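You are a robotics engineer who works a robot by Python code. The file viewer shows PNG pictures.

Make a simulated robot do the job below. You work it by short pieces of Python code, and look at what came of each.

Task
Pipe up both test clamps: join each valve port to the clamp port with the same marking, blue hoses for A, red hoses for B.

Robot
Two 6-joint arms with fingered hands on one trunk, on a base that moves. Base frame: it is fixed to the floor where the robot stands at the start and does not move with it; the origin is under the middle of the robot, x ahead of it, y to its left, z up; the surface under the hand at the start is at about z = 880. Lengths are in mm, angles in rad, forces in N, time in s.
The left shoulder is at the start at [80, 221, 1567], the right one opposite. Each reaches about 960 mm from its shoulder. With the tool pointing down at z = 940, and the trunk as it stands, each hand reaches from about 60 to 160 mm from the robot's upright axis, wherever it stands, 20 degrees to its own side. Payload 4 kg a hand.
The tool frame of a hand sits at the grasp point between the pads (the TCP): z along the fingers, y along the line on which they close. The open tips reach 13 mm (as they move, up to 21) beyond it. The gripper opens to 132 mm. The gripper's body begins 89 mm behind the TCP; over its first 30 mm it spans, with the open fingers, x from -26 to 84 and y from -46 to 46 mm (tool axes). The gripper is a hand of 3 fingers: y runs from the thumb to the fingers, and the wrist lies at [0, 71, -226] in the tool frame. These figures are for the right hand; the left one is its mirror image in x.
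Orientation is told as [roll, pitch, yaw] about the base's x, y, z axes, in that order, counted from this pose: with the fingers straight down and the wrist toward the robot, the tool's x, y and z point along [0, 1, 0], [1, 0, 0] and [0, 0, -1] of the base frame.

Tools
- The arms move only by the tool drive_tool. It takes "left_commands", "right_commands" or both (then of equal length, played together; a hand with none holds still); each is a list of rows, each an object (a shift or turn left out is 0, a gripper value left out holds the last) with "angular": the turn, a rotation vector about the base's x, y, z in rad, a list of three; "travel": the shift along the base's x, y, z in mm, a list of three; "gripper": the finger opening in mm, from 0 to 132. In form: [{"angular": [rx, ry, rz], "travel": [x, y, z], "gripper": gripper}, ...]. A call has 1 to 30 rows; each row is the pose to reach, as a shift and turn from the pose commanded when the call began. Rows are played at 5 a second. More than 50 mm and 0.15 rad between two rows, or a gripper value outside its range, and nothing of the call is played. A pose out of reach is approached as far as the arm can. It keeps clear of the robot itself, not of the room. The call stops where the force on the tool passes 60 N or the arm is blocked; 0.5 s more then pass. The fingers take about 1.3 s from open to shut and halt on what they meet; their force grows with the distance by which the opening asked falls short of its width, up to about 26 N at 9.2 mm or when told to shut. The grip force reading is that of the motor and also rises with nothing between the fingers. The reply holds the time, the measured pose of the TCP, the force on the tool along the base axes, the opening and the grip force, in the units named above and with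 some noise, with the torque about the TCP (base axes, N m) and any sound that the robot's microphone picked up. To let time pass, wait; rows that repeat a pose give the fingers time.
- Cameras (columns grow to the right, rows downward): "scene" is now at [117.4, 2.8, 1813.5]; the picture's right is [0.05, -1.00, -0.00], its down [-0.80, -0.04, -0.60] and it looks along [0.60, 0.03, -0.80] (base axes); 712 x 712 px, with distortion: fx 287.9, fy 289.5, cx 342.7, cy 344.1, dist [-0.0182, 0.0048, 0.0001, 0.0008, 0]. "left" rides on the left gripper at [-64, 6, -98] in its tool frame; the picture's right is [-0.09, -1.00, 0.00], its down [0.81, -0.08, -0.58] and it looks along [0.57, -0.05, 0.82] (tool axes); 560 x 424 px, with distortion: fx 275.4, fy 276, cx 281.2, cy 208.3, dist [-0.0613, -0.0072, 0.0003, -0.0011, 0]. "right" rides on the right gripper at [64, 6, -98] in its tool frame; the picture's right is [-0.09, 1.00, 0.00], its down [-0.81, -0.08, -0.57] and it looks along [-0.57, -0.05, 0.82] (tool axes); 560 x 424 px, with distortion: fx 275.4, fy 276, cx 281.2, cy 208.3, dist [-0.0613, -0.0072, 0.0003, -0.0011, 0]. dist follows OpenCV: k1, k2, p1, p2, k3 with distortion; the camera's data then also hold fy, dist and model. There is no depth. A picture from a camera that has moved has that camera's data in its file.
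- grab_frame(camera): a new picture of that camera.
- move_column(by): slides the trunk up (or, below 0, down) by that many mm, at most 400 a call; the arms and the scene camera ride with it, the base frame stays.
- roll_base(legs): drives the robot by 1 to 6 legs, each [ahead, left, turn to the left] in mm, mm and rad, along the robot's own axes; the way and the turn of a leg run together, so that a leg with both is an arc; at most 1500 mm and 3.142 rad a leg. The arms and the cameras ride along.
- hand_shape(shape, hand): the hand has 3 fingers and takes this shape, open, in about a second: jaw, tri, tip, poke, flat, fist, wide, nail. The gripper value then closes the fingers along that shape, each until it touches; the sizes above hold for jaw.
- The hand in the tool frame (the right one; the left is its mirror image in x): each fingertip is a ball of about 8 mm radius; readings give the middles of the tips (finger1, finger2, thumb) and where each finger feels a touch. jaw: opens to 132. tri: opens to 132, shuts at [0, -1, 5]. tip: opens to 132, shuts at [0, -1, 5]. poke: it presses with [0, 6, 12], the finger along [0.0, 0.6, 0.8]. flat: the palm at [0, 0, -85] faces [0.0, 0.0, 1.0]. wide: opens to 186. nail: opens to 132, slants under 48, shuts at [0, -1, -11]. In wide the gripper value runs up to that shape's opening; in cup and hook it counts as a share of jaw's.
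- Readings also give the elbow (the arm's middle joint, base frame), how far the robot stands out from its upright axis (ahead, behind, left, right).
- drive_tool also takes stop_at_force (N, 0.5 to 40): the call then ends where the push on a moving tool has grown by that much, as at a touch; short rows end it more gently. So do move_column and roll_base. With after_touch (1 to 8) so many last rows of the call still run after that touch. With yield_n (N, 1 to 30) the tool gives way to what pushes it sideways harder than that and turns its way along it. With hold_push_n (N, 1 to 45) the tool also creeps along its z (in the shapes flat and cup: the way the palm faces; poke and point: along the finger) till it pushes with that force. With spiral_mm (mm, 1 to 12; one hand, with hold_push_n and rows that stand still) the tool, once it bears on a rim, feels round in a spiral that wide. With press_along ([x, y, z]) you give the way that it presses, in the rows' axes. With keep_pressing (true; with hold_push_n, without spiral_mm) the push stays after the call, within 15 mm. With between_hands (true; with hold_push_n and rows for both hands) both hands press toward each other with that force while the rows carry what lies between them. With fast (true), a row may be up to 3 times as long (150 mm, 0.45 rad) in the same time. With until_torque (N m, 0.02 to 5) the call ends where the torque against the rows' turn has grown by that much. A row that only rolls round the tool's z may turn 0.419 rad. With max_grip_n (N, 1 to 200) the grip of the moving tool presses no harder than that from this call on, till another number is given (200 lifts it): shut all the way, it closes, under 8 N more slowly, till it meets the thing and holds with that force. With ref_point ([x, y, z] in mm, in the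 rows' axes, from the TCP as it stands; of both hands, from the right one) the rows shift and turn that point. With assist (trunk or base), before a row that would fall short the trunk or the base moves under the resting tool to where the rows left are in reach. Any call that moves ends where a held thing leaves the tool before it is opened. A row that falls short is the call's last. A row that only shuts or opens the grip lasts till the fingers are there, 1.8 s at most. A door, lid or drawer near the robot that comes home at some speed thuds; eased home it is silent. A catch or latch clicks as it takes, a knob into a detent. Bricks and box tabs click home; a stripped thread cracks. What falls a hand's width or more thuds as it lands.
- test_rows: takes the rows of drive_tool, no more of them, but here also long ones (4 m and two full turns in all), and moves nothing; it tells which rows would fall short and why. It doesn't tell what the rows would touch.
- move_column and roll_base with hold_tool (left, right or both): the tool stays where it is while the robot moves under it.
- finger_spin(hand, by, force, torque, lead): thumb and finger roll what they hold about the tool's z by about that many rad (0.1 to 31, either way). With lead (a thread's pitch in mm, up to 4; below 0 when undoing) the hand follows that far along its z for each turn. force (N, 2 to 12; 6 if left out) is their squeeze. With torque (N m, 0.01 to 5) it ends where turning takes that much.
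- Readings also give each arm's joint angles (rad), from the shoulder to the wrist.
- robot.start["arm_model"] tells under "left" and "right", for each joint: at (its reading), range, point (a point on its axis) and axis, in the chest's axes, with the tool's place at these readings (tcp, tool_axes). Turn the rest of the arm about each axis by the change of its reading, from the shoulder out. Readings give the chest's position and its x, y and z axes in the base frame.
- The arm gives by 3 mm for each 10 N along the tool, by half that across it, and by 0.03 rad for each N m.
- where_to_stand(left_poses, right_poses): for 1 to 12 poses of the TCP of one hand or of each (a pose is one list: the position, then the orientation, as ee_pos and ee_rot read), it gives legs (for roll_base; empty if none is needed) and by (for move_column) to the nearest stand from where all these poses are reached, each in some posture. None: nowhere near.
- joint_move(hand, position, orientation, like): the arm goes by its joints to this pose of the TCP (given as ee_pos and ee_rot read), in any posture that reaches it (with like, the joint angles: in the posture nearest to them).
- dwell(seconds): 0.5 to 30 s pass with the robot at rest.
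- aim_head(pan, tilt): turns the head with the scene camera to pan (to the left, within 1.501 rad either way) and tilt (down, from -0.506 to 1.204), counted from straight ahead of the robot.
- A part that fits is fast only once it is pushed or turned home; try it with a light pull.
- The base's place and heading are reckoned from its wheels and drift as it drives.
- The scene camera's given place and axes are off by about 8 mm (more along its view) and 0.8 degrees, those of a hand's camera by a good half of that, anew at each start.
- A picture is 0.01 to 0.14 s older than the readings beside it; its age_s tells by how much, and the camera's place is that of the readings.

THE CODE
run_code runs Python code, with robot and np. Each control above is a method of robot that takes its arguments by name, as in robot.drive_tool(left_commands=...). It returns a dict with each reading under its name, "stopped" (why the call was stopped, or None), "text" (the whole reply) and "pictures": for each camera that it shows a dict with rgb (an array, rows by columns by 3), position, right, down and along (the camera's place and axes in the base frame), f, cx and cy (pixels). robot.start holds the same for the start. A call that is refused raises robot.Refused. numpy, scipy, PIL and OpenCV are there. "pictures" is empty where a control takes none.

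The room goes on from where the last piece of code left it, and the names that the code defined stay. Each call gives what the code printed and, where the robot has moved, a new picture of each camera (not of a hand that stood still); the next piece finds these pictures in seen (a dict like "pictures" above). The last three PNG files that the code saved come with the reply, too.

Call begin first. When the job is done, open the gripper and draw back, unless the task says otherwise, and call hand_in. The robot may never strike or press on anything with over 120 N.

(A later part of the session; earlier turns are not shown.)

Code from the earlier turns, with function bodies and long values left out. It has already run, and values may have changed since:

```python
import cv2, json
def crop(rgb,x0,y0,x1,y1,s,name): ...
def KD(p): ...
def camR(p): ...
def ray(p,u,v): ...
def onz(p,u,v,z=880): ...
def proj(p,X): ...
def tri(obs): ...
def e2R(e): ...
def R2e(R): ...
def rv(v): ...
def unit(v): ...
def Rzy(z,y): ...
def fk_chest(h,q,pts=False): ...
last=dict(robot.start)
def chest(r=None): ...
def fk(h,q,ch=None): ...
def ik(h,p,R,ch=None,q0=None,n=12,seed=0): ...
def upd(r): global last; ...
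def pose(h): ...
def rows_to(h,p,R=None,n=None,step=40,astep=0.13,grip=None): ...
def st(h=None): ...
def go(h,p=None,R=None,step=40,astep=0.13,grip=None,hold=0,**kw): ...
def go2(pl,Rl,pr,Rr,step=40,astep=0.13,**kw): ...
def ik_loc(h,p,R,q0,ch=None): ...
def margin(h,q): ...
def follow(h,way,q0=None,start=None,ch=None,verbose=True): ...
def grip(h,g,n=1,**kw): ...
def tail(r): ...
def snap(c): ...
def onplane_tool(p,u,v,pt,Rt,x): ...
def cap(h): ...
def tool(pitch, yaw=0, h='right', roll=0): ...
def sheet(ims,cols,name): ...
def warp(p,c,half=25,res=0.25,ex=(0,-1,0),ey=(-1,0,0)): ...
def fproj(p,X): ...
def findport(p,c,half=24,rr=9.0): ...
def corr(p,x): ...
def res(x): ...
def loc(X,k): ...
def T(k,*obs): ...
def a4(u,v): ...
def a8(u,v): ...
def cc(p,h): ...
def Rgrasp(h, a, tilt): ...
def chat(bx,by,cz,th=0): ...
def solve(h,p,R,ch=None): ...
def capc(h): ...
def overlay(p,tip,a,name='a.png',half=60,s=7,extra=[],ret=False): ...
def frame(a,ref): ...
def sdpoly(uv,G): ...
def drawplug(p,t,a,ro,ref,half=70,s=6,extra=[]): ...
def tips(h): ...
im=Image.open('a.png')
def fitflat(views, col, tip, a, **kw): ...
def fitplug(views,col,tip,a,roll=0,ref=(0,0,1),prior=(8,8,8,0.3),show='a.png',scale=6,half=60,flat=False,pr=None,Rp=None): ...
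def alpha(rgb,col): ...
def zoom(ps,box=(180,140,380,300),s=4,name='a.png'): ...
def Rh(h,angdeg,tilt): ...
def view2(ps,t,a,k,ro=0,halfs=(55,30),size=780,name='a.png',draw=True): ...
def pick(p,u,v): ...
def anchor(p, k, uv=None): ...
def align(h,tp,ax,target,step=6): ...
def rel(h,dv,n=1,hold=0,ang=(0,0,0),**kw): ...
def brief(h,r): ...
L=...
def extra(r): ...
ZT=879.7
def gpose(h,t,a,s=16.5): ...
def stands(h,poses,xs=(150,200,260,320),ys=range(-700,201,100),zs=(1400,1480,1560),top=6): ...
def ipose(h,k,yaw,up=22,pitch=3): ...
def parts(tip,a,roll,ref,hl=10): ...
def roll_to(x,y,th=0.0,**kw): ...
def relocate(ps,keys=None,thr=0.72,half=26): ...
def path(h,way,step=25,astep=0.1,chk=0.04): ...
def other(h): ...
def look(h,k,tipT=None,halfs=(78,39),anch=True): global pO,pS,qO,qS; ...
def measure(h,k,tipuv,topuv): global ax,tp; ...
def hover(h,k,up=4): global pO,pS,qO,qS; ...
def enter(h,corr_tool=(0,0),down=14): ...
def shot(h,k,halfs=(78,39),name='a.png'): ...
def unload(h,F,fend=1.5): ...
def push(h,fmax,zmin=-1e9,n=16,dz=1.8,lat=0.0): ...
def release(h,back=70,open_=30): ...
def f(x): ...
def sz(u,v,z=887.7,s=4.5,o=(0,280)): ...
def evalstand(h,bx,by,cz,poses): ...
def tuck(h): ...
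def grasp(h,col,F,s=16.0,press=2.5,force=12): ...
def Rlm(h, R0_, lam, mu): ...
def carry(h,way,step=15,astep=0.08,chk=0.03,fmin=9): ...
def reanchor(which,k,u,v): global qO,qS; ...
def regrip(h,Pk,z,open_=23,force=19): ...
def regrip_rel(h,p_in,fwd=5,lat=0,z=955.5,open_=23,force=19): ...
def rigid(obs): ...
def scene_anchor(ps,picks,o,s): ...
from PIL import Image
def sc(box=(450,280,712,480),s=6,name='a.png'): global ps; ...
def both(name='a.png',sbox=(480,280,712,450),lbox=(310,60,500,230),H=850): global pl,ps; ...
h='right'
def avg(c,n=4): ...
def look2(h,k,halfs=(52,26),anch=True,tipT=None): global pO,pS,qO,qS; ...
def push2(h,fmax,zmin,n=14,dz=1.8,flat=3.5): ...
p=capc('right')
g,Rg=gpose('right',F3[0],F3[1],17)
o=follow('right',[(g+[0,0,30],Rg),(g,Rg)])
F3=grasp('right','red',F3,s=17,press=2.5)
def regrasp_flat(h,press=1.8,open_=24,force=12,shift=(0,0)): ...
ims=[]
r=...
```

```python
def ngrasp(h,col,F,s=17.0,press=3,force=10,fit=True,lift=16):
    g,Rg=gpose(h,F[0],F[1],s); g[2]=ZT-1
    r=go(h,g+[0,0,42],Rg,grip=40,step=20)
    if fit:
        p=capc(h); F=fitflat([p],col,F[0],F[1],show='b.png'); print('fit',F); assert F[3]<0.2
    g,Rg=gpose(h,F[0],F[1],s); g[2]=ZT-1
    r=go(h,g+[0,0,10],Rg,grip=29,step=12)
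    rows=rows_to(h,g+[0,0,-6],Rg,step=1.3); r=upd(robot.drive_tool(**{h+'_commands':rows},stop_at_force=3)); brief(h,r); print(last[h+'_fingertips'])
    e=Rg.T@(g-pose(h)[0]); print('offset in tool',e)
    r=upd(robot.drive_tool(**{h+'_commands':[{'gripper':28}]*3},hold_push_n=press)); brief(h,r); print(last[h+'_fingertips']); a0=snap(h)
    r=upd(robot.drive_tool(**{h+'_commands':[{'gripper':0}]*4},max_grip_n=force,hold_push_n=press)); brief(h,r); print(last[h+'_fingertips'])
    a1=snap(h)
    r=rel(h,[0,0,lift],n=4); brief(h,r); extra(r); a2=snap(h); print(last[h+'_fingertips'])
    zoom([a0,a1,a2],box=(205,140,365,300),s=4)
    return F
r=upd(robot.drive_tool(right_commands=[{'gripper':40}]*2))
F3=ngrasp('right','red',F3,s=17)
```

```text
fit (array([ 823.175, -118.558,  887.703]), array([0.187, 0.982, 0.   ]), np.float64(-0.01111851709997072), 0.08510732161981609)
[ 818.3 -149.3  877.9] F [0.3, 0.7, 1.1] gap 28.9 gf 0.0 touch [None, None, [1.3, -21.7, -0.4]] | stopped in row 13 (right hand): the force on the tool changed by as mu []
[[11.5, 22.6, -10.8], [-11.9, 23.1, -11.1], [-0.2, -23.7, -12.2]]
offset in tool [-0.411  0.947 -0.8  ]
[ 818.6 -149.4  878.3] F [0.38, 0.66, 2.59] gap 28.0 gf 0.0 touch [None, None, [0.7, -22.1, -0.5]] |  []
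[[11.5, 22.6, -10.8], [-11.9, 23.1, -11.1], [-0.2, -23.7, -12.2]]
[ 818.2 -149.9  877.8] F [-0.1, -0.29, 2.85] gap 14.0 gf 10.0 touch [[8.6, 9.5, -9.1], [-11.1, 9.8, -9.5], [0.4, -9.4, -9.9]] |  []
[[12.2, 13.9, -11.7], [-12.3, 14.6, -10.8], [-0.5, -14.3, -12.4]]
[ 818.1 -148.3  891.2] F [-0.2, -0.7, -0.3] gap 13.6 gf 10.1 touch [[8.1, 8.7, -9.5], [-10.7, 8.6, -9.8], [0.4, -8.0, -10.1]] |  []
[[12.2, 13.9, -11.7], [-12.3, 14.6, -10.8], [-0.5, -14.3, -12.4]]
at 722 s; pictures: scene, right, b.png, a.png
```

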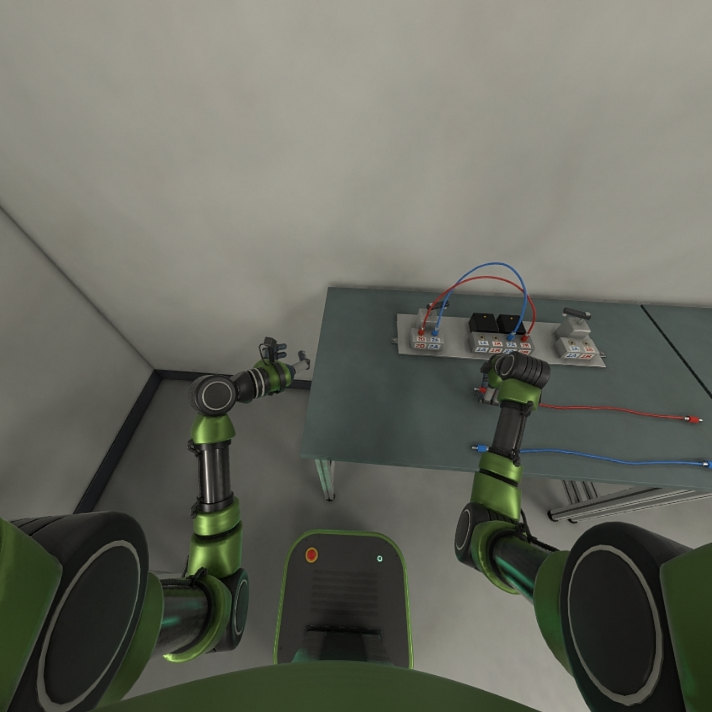

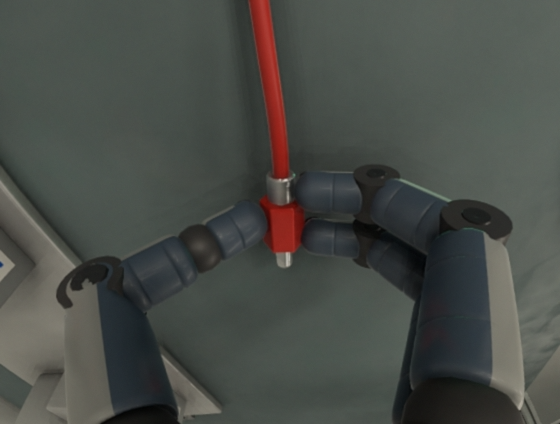

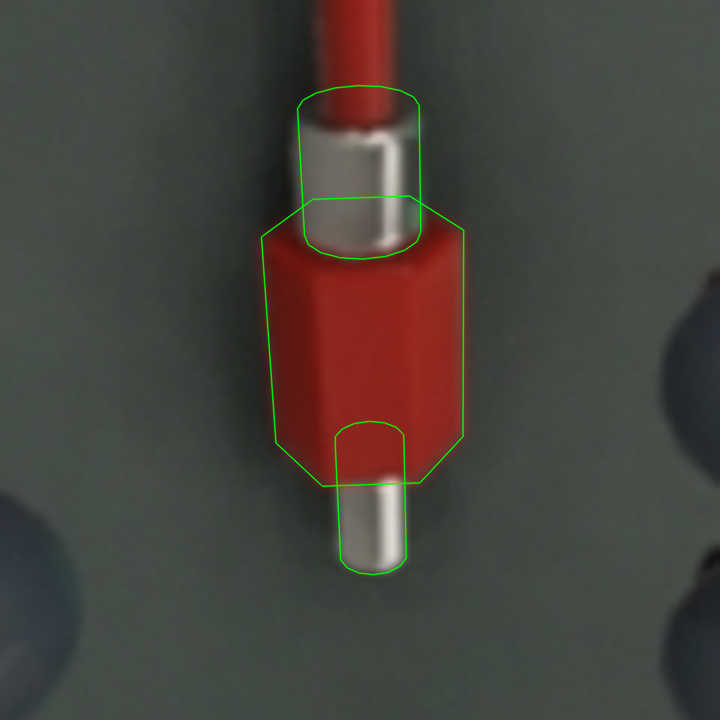

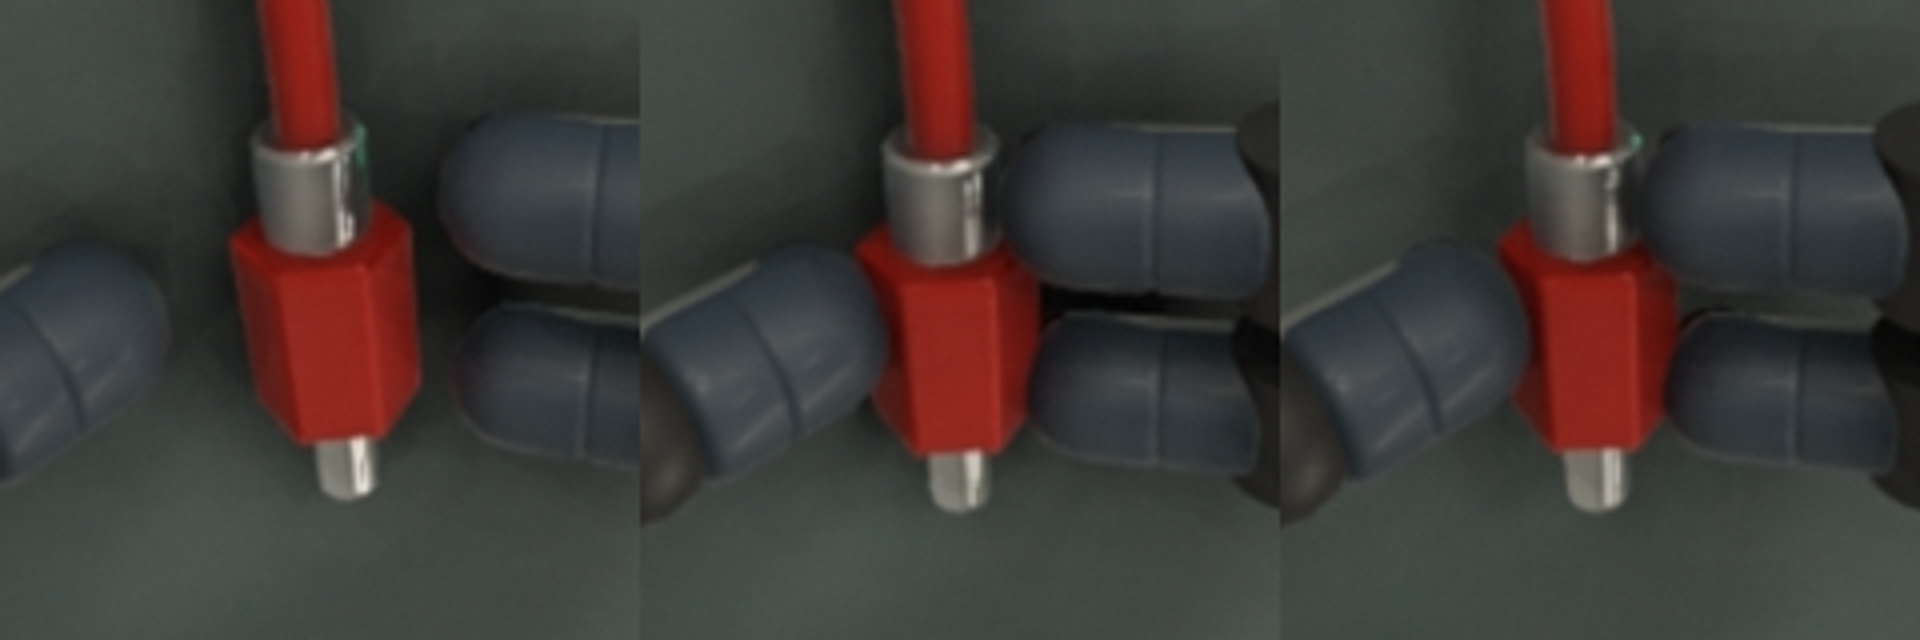

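```python
REF=snap(h)
def carry(h,way,step=15,astep=0.08,chk=0.03,fmin=4,box=(215,130,355,290)):
    o=follow(h,way); assert min(x[1] for x in o)>chk and max(x[2] for x in o)<1,'path'
    ims=[]
    for w in way:
        rows=rows_to(h,w[0],w[1],step=step,astep=astep); assert len(rows)<=30
        r=upd(robot.drive_tool(**{h+'_commands':rows})); extra(r); brief(h,r); ims.append(snap(h))
        if r['stopped'] or last[h+'_grip_force']<fmin: print('HALT'); break
    zoom(ims,box=box,s=min(4,1700/((box[2]-box[0])*len(ims))),name='c.png'); return r
r=carry('right',[([822,-150,895],Rh('right',105,0)),([830,-155,900],Rh('right',130,0))],step=8,astep=0.06)
```

```text
right [ 822. -150.  895.] q [ 0.443  0.202  0.     1.706  0.439 -1.363  2.467] margin 0.17 err 0.0 maxstep 0.13
right [ 830. -155.  900.] q [ 0.483  0.294  0.     1.594  0.636 -1.579  2.068] margin 0.43 err 0.0 maxstep 0.14
[ 822.8 -150.1  895.9] F [-0.5, -0.3, -1.1] gap 12.8 gf 6.7 touch [[8.0, 9.1, -9.1], [-11.4, 8.0, -10.1], [-1.3, -7.6, -8.9]] |  []
[ 829.  -156.5  899.2] F [-0.6, 0.5, -0.6] gap 10.3 gf 7.2 touch [[13.7, 7.9, -4.7], [-7.6, 8.3, -4.2], [-0.2, -5.6, -9.8]] |  []
at 727 s; pictures: scene, right, c.png
```

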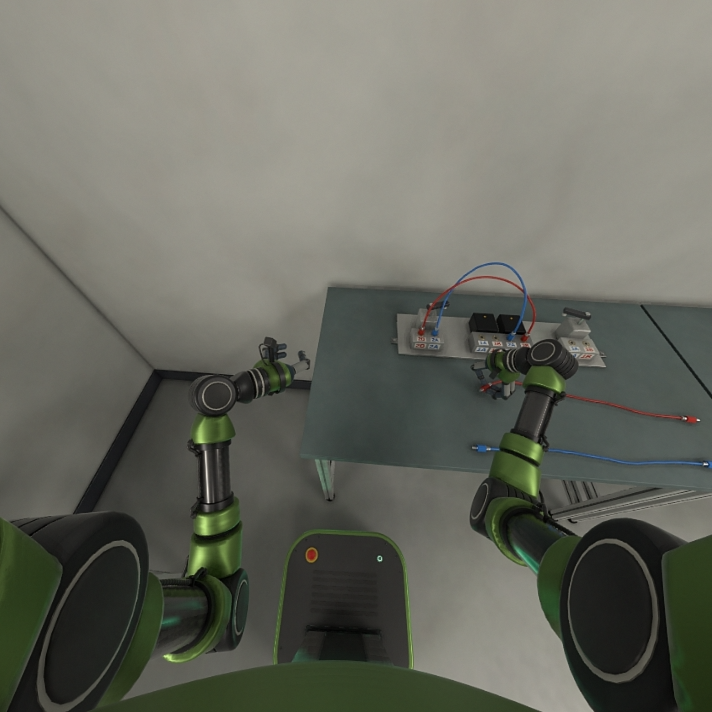

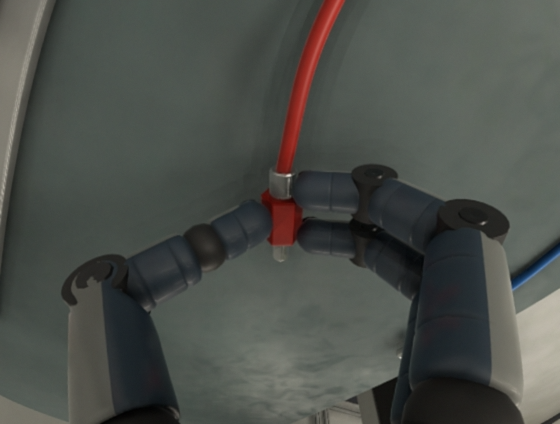

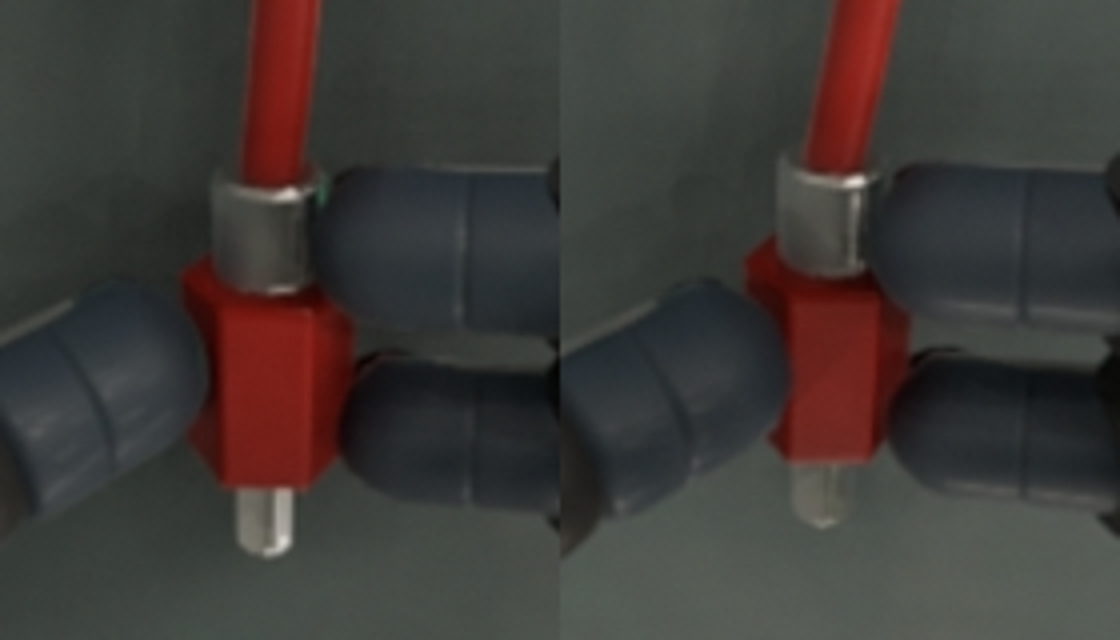

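```python
print(last['right_fingertips'])
r=carry('right',[([830,-155,905],Rh('right',130,-15)),([830,-155,912],Rh('right',130,-30)),([825,-152,897],Rh('right',100,0))],step=8,astep=0.06)
print(last['right_fingertips'])
```

```text
[[12.3, 13.6, -10.9], [-12.3, 13.3, -11.0], [-0.2, -11.4, -13.2]]
right [ 830. -155.  905.] q [ 0.431  0.153  0.     1.778  0.527 -1.408  1.971] margin 0.50 err 0.0 maxstep 0.10
right [ 830. -155.  912.] q [ 0.37   0.018  0.     1.895  0.422 -1.177  1.867] margin 0.67 err 0.0 maxstep 0.12
right [ 825. -152.  897.] q [ 0.433  0.202  0.     1.712  0.387 -1.331  2.556] margin 0.45 err 0.0 maxstep 0.15
[ 829.4 -153.8  905.7] F [0.3, -0.4, -0.4] gap 8.5 gf 8.8 touch [[15.3, 7.9, -5.0], [-7.4, 6.6, -3.3], [-1.0, -5.6, -9.5]] |  []
[ 830.5 -154.9  910.8] F [-0.1, 0.3, -0.4] gap 7.7 gf 9.8 touch [[12.5, 5.4, -3.7], [-7.3, 7.0, -4.0], [-1.0, -6.5, -8.9]] |  []
[ 825.4 -151.   898.2] F [0.4, 0.2, 0.1] gap 7.4 gf 10.2 touch [[11.7, 4.6, -4.1], [-7.4, 7.1, -4.3], [-1.6, -7.0, -8.8]] |  []
[[12.6, 11.0, -11.3], [-12.3, 13.3, -11.0], [-0.6, -12.2, -12.2]]
at 733 s; pictures: scene, right, c.png
```

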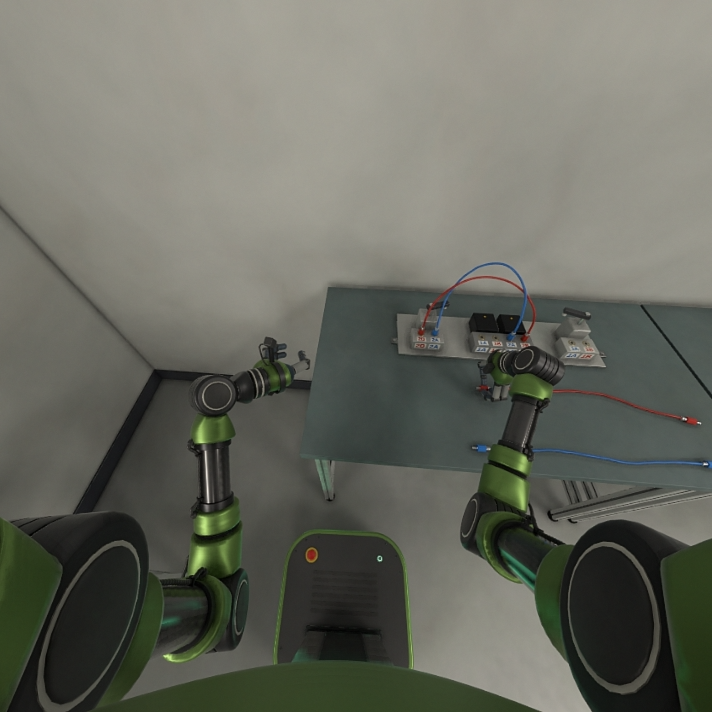

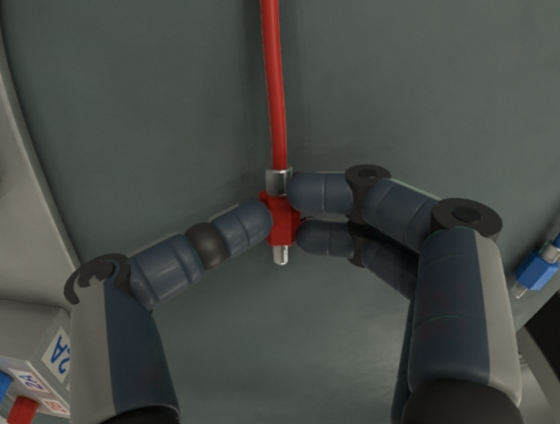

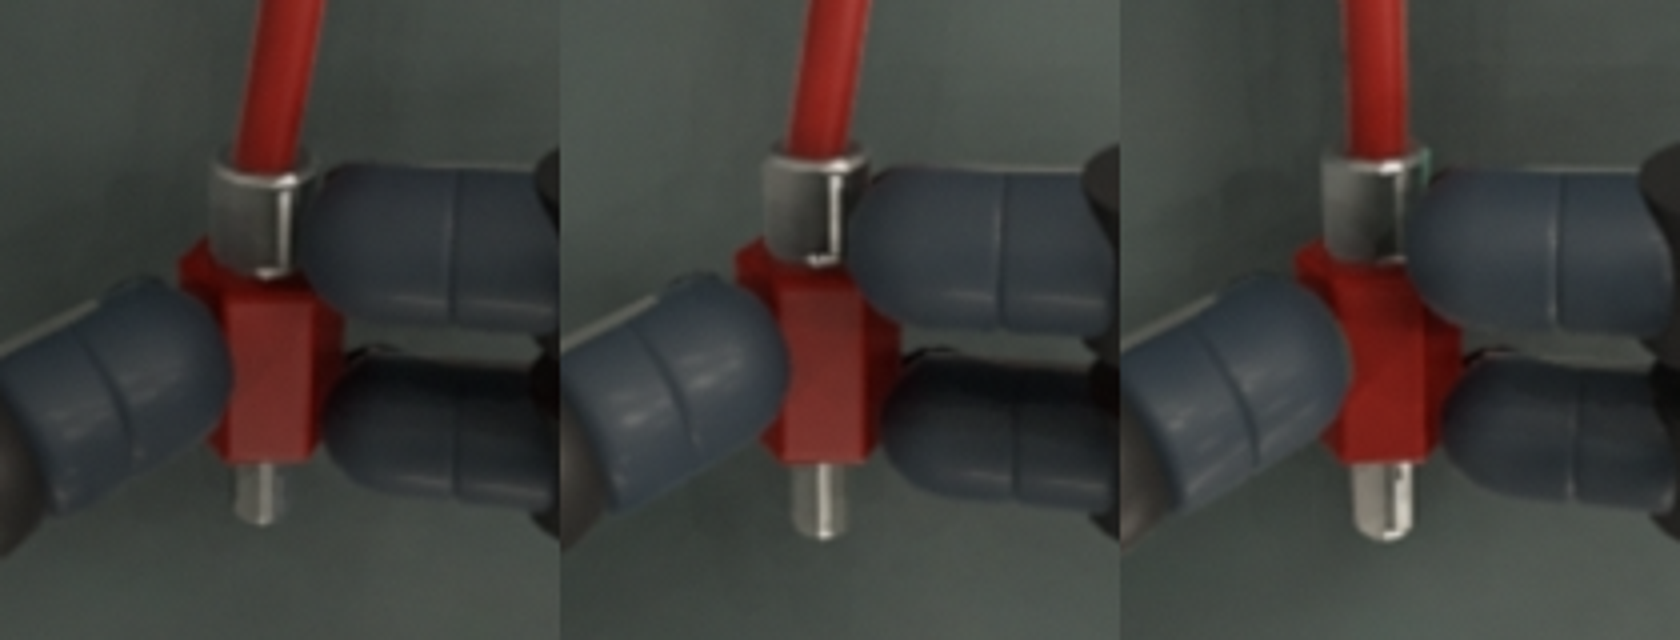

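```python
r=go(h,[835,-150,886],Rh('right',92,0),step=6,astep=0.06)
r=rel(h,[0,0,-10],n=10,stop_at_force=2); brief(h,r)
r=upd(robot.drive_tool(right_commands=[{'gripper':g_} for g_ in (14,22,30)])); brief(h,r)
r=rel(h,[0,0,70],n=5)
r=upd(robot.hand_shape(shape='jaw',hand='right'))
r=upd(robot.drive_tool(right_commands=[{'gripper':36}]*2,max_grip_n=12))
p=capc('right'); Image.fromarray(p['rgb']).resize((1120,848),Image.BICUBIC).save('a.png')
pt,Rt=pose(h); F3=fitflat([p],'red',pt*[1,1,0]+[0,31,ZT+8],[0,1,0],show='b.png'); print(F3,np.degrees(np.arctan2(F3[1][1],F3[1][0])))
```

```text
>> None | right_touch: [[12.4, 5.1, -4.1], [-6.7, 7.0, -3.5], [-0.9, -6.6, -8.8]]
[ 835.4 -150.8  885.8] F [-0.3, 0.3, 0.0] gap 7.3 gf 10.1 touch [[15.4, 5.7, -3.5], [-6.5, 7.0, -3.9], [-0.7, -7.5, -9.8]] | stopped in row 4 (right hand): the force on the tool changed by as muc []
[ 835.2 -150.5  885.8] F [0.06, 0.05, 0.05] gap 28.9 gf 0.1 touch None |  []
(array([ 835.031, -120.744,  887.699]), array([-0.005,  1.   , -0.   ]), np.float64(-0.017498835551938745), 0.0796614624899098) 90.30772401467839
at 743 s; pictures: scene, right, a.png, b.png
```

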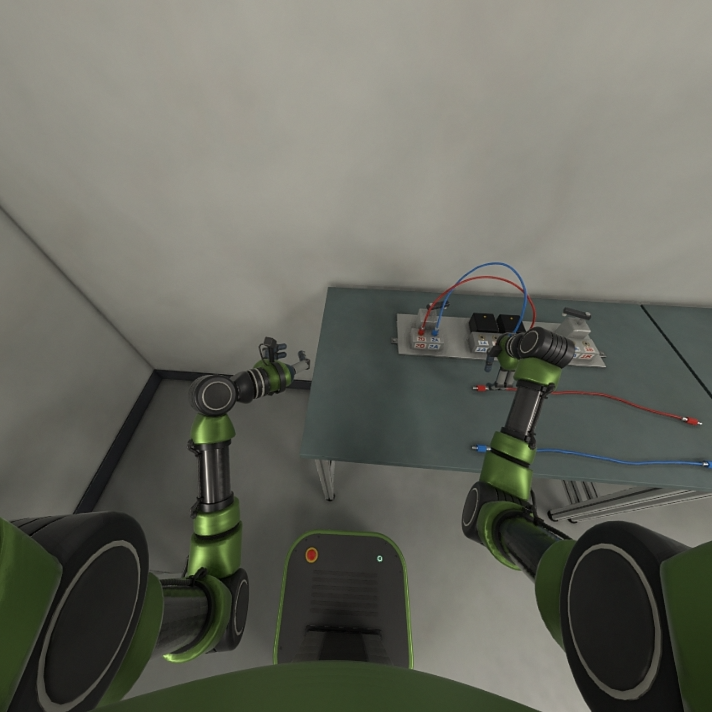

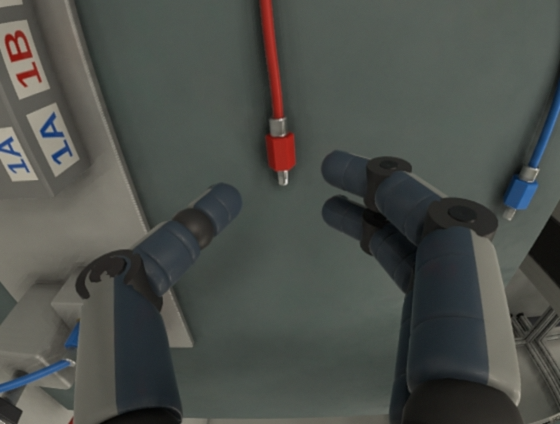

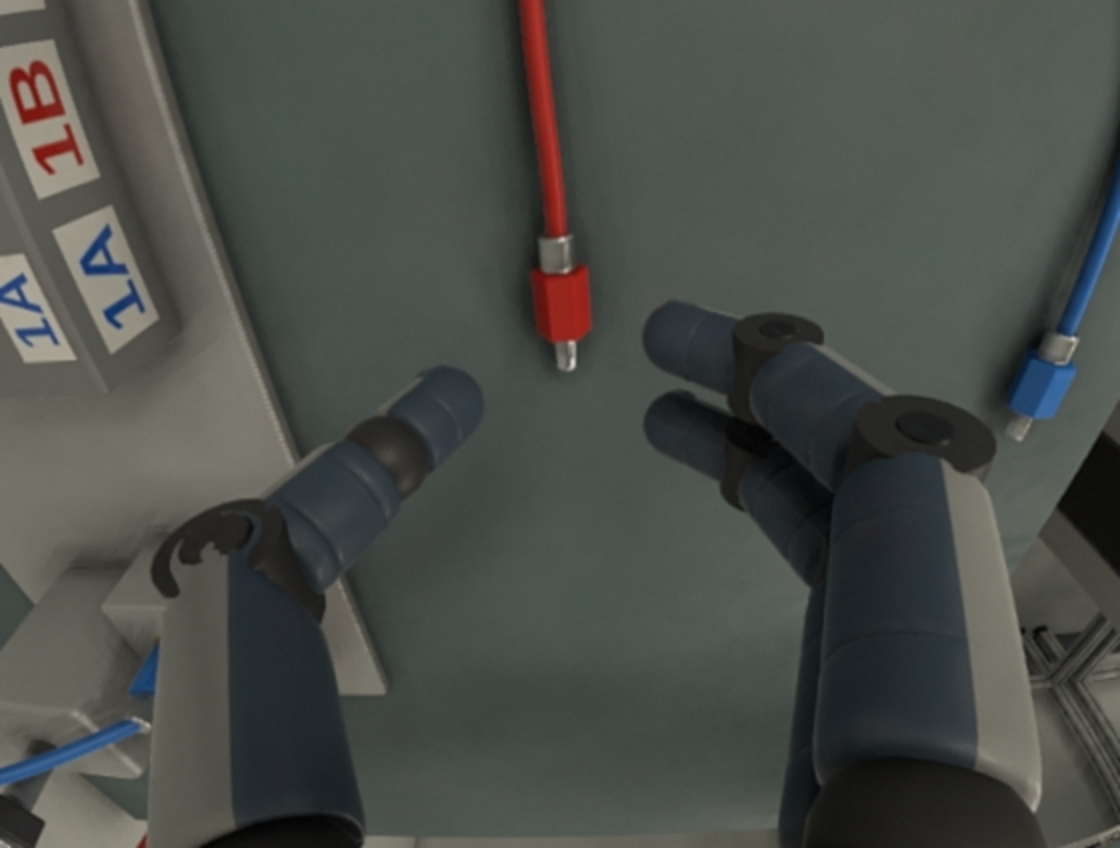

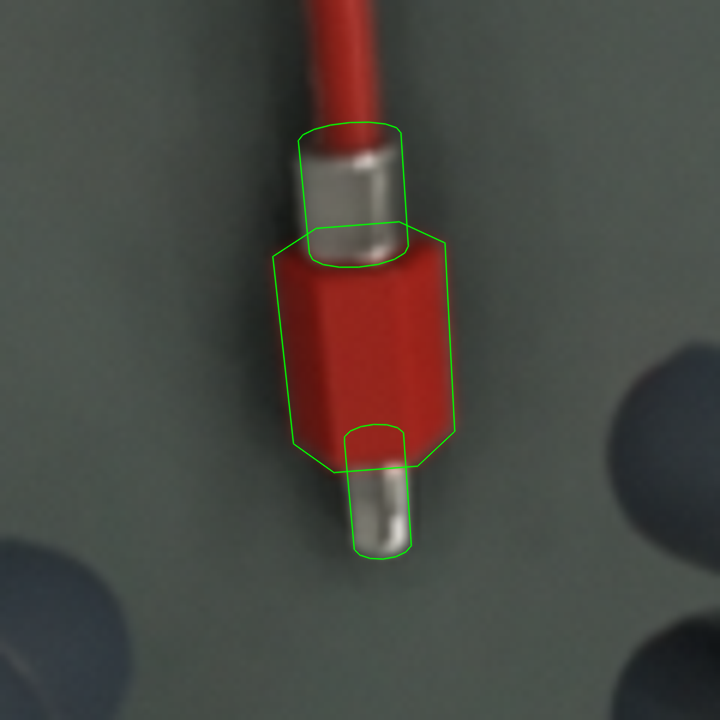

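```python
pa=cc(avg('right'),'right'); crop(pa['rgb'],80,100,200,220,8,'a.png')
pl=cc(avg('left'),'left'); crop(pl['rgb'],420,50,560,170,8,'b.png')
for z in (886,888,890): print(z,[onz(pa,u/2,v/2,z).round(1) for u,v in [(185,190),(270,410),(385,693)]])
```

```text
886 [array([ 945.8, -189.4,  886. ]), array([ 947.7, -109.4,  886. ]), array([956.2,  91.8, 886. ])]
888 [array([ 944.4, -189.7,  888. ]), array([ 946.4, -110.6,  888. ]), array([954.7,  88.2, 888. ])]
890 [array([ 943.1, -190. ,  890. ]), array([ 945. , -111.9,  890. ]), array([953.3,  84.5, 890. ])]
at 743 s; pictures: a.png, b.png
```

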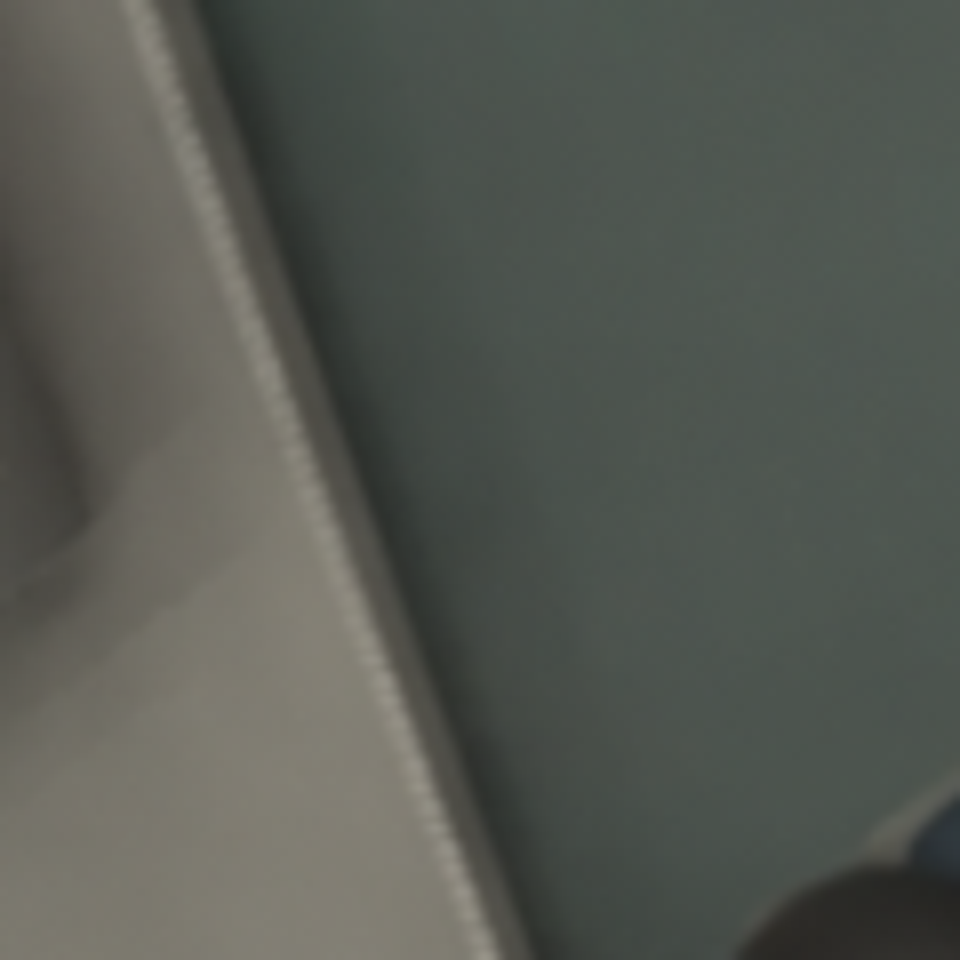

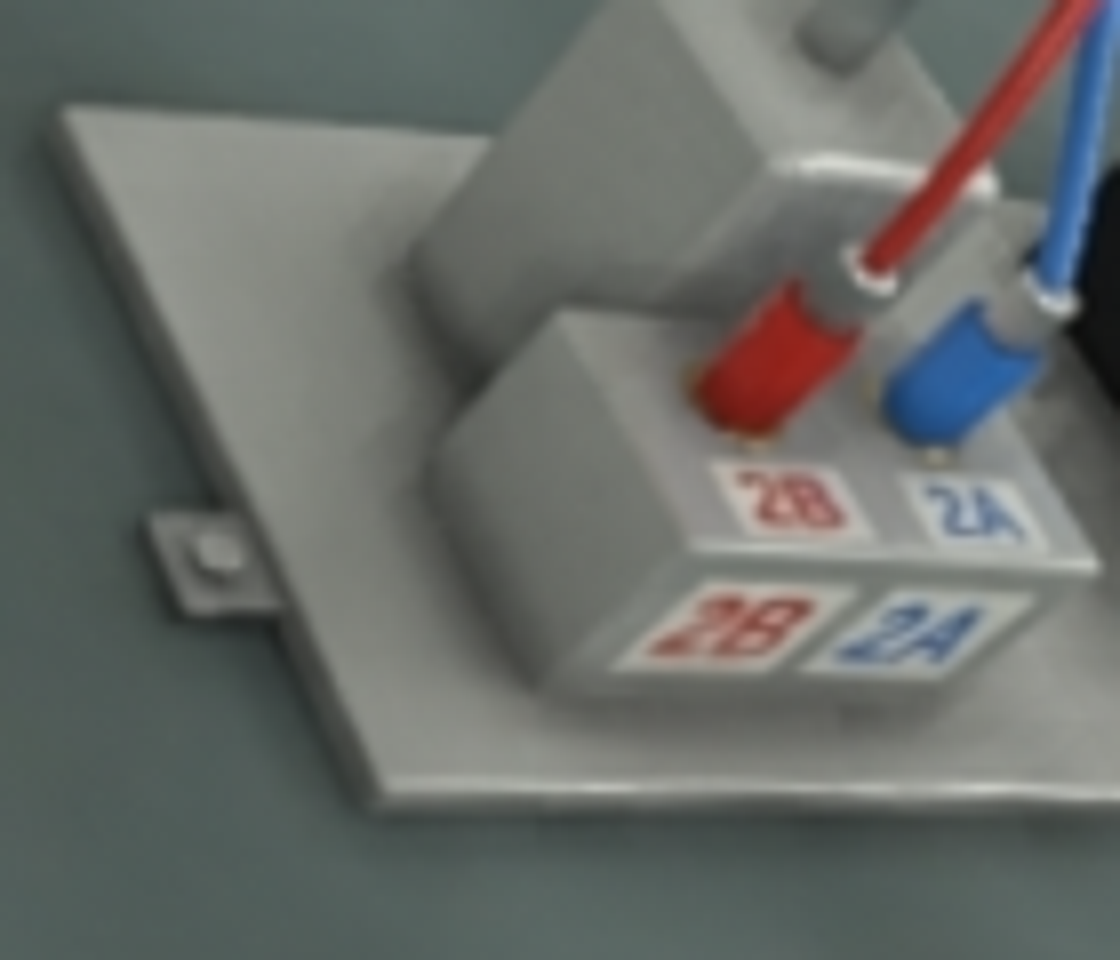

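```python
b=onz(pa,80+368/8,160,ZT); print('bottom',b,[onz(pa,80+312/8,160,z).round(1) for z in (886,888,890)])
F3=grasp('right','red',F3,s=17.5,press=3.0); REF=snap('right')
```

```text
bottom [ 944.602 -143.231  879.7  ] [array([ 945.5, -146.2,  886. ]), array([ 944.1, -147.1,  888. ]), array([ 942.8, -147.9,  890. ])]
fit (array([ 835.046, -120.749,  887.672]), array([-0.007,  1.   , -0.   ]), np.float64(-0.022834829268025006), 0.09240209358460118)
[ 835.4 -151.7  894.2] F [0.0, -0.7, -0.6] gap 28.7 gf 0.0 touch None | stopped in row 9 (right hand): the force on the tool changed by as muc []
[[12.2, 22.4, 5.1], [-12.4, 21.7, 4.5], [-0.5, -22.5, 4.2]]
offset in tool [ 0.248  0.143 -0.8  ]
[ 835.4 -151.4  893.9] F [-0.19, 0.2, 3.22] gap 21.3 gf 0.0 touch [[10.4, 17.3, 13.8], [-12.1, 17.5, 13.8], [-0.8, -20.1, 14.4]] |  []
[[11.5, 18.8, 4.8], [-12.5, 18.3, 4.6], [0.1, -18.9, 4.0]]
[ 835.6 -151.7  894.1] F [0.44, 0.25, 3.76] gap 11.7 gf 11.7 touch [[10.8, 7.7, 5.6], [-10.5, 9.8, 7.2], [0.1, -8.8, 6.9]] |  []
[[12.3, 10.9, 4.7], [-13.3, 13.8, 5.0], [-0.4, -13.9, 4.1]]
[ 835.9 -152.1  912.1] F [0.7, -1.1, -0.8] gap 11.6 gf 11.9 touch [[10.6, 6.4, 5.5], [-11.3, 8.7, 7.1], [-0.2, -9.0, 6.8]] |  []
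[[12.3, 10.9, 4.7], [-13.3, 13.8, 5.0], [-0.4, -13.9, 4.1]]
at 752 s; pictures: scene, right, b.png, a.png
```

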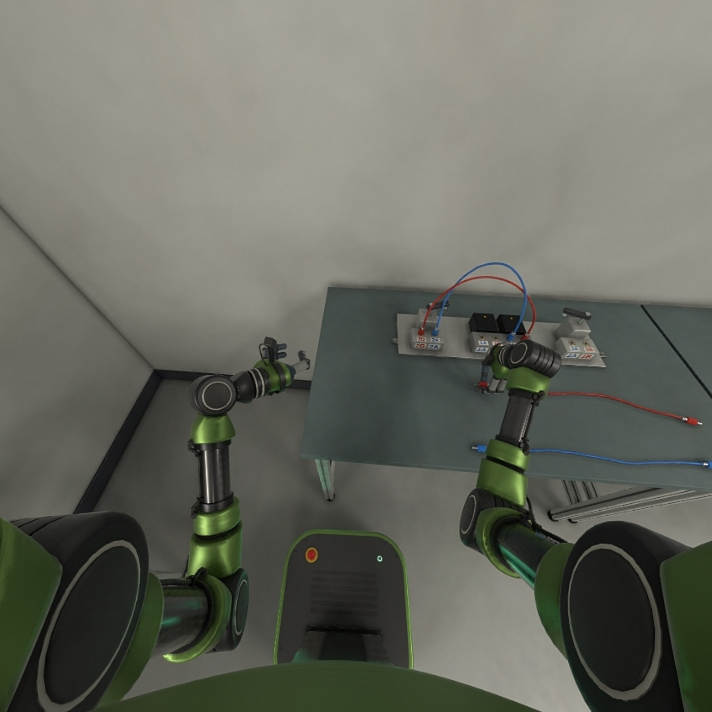

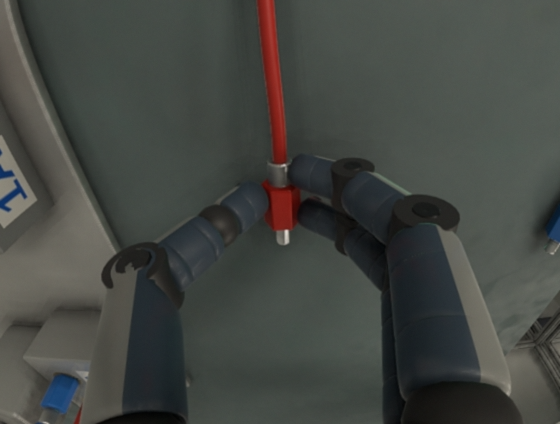

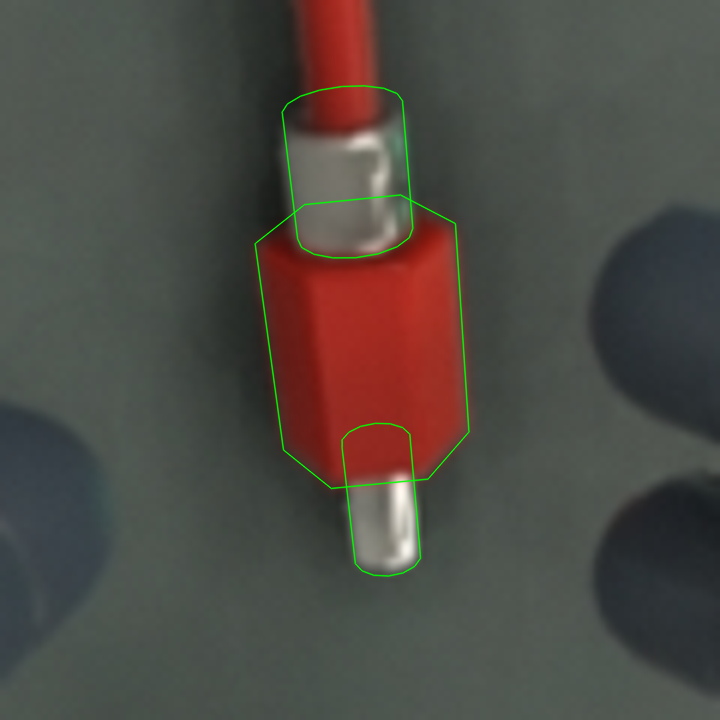

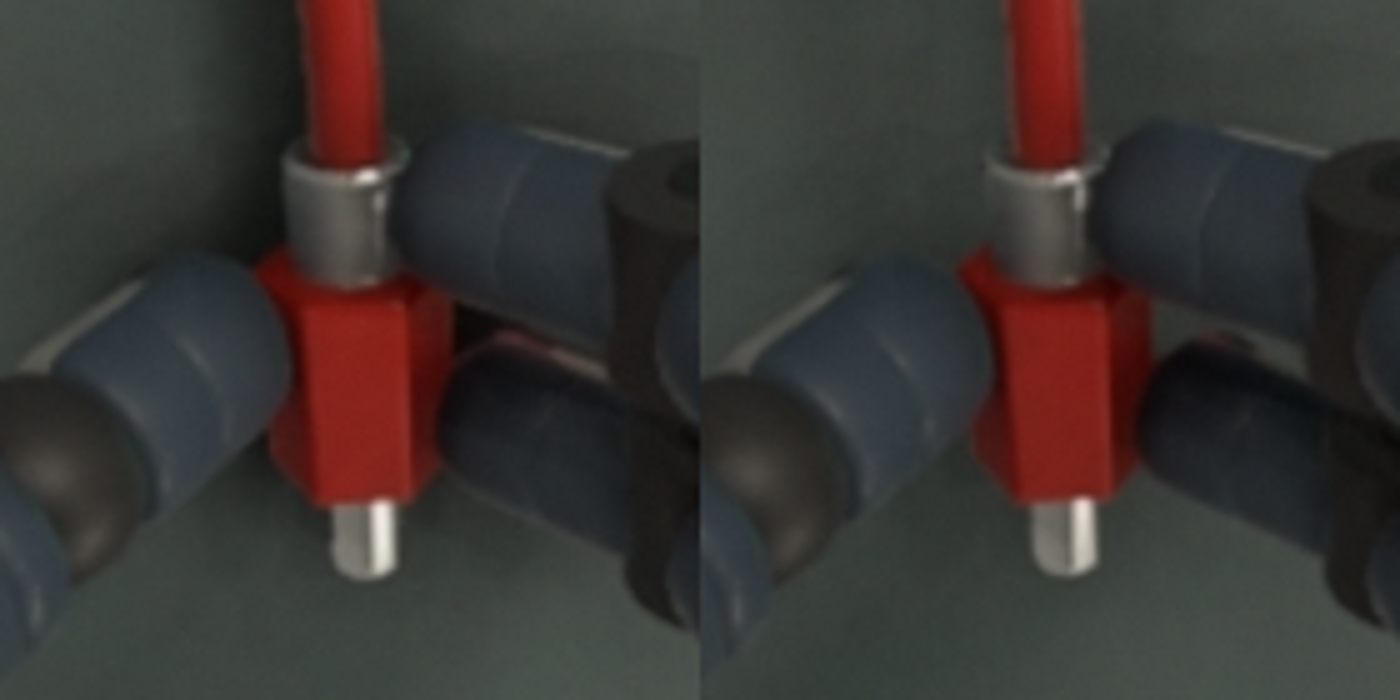

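```python
R0=Rh('right',88,0); Re=Rlm('right',R0,12,0); print(Re)
r=carry('right',[([890,-130,912],Rlm('right',R0,5,0)),([953,-105,912],Re),([947,-105,909],Re)],step=8,astep=0.05,fmin=8)
p=capc('right')
im=np.array(Image.fromarray(p['rgb']).resize((1680,1272),Image.BICUBIC))
L=fproj(p,np.array([[944.4+(y+146)*0.04,y,887.6] for y in range(-220,0,20)]))
cv2.polylines(im,[((L+0.5)*3).astype(np.int32)],False,(0,255,0),1); Image.fromarray(im[200:1100,400:1300]).save('a.png')
```

```text
[[-0.035 -0.978  0.208]
 [-0.999  0.034 -0.007]
 [ 0.    -0.208 -0.978]]
right [ 890. -130.  912.] q [ 0.321  0.283  0.     1.625  0.22  -1.154  2.845] margin -2.68 err 0.0 maxstep 2.93
right [ 953. -105.  912.] q [ 0.249  0.352  0.     1.487  0.207 -0.954  2.887] margin 0.12 err 0.0 maxstep 0.10
right [ 947. -105.  909.] q [ 0.252  0.334  0.     1.504  0.21  -0.954  2.883] margin 0.12 err 0.0 maxstep 0.02
Traceback (most recent call last):
  File "code153", line 2, in <module>
    r=carry('right',[([890,-130,912],Rlm('right',R0,5,0)),([953,-105,912],Re),([947,-105,909],Re)],step=8,astep=0.05,fmin=8)
  File "code148", line 3, in carry
    o=follow(h,way); assert min(x[1] for x in o)>chk and max(x[2] for x in o)<1,'path'
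                            ^^^^^^^^^^^^^^^^^^^^^^^^^^^^^^^^^^^^^^^^^^^^^^^^^^^
AssertionError: path
at 752 s; pictures: none, as the robot has not moved
```

```python
print(last['right_joint angles'])
o=follow('right',[(pose(h)[0]+[10,5,0],pose(h)[1]),([860,-140,912],R0),([890,-130,912],Rlm('right',R0,5,0))])
print(Rlm('right',R0,5,0))
```

```text
[0.401, 0.215, 0.0, 1.747, 0.271, -1.314, 2.747]
right [ 845.9 -147.1  912.1] q [ 0.293  0.626  0.     1.102 -0.26  -2.393 -0.401] margin -0.39 err 0.0 maxstep 3.15
right [ 860. -140.  912.] q [ 0.35   0.27   0.     1.663  0.21  -1.268 -3.45 ] margin -0.45 err 0.0 maxstep 0.18
right [ 890. -130.  912.] q [ 0.321  0.283  0.     1.625  0.22  -1.154 -3.438] margin -0.44 err 0.0 maxstep 0.11
[[-0.035 -0.996  0.087]
 [-0.999  0.035 -0.003]
 [ 0.    -0.087 -0.996]]
at 752 s; pictures: none, as the robot has not moved
```

```python
R0=np.array([[0,1,0],[1,0,0],[0,0,-1.]])
print(pose('right')[1], np.abs(pose('right')[1]-Rh('right',90.4,0)).max())
assert np.abs(pose('right')[1]-Rh('right',90.4,0)).max()<0.03
Rf=Rh('right',88,0); Re=Rlm('right',Rf,12,0)
r=carry('right',[([890,-130,912],Rlm('right',Rf,5,0)),([953,-105,912],Re),([947,-105,909],Re)],step=8,astep=0.05,fmin=8)
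p=capc('right')
im=np.array(Image.fromarray(p['rgb']).resize((1680,1272),Image.BICUBIC))
edge_=fproj(p,np.array([[944.4+(y+146)*0.04,y,887.6] for y in range(-220,0,20)]))
cv2.polylines(im,[((edge_+0.5)*3).astype(np.int32)],False,(0,255,0),1); Image.fromarray(im[200:1100,400:1300]).save('a.png')
```

```text
[[ 0.014 -1.    -0.001]
 [-1.    -0.014 -0.002]
 [ 0.002  0.001 -1.   ]] 0.006612947361175603
right [ 890. -130.  912.] q [ 0.321  0.283  0.     1.625  0.22  -1.154  2.845] margin 0.16 err 0.0 maxstep 0.08
right [ 953. -105.  912.] q [ 0.249  0.352  0.     1.487  0.207 -0.954  2.887] margin 0.12 err 0.0 maxstep 0.10
right [ 947. -105.  909.] q [ 0.252  0.334  0.     1.504  0.21  -0.954  2.883] margin 0.12 err 0.0 maxstep 0.02
[ 890.1 -129.8  911.9] F [-1.4, 0.9, -0.9] gap 11.6 gf 11.9 touch [[11.3, 7.0, 6.1], [-10.7, 9.1, 6.8], [0.8, -8.5, 6.7]] |  []
[ 952.5 -104.3  911. ] F [-0.4, 0.1, 0.0] gap 11.3 gf 11.7 touch [[11.6, 6.4, 6.6], [-11.3, 8.2, 7.5], [-0.1, -9.7, 7.3]] |  []
[ 947.2 -104.9  910.5] F [-0.7, -0.9, -0.6] gap 11.3 gf 12.1 touch [[10.8, 6.2, 6.2], [-11.0, 7.4, 7.6], [-0.5, -9.1, 7.3]] |  []
at 757 s; pictures: scene, right, c.png, a.png
```

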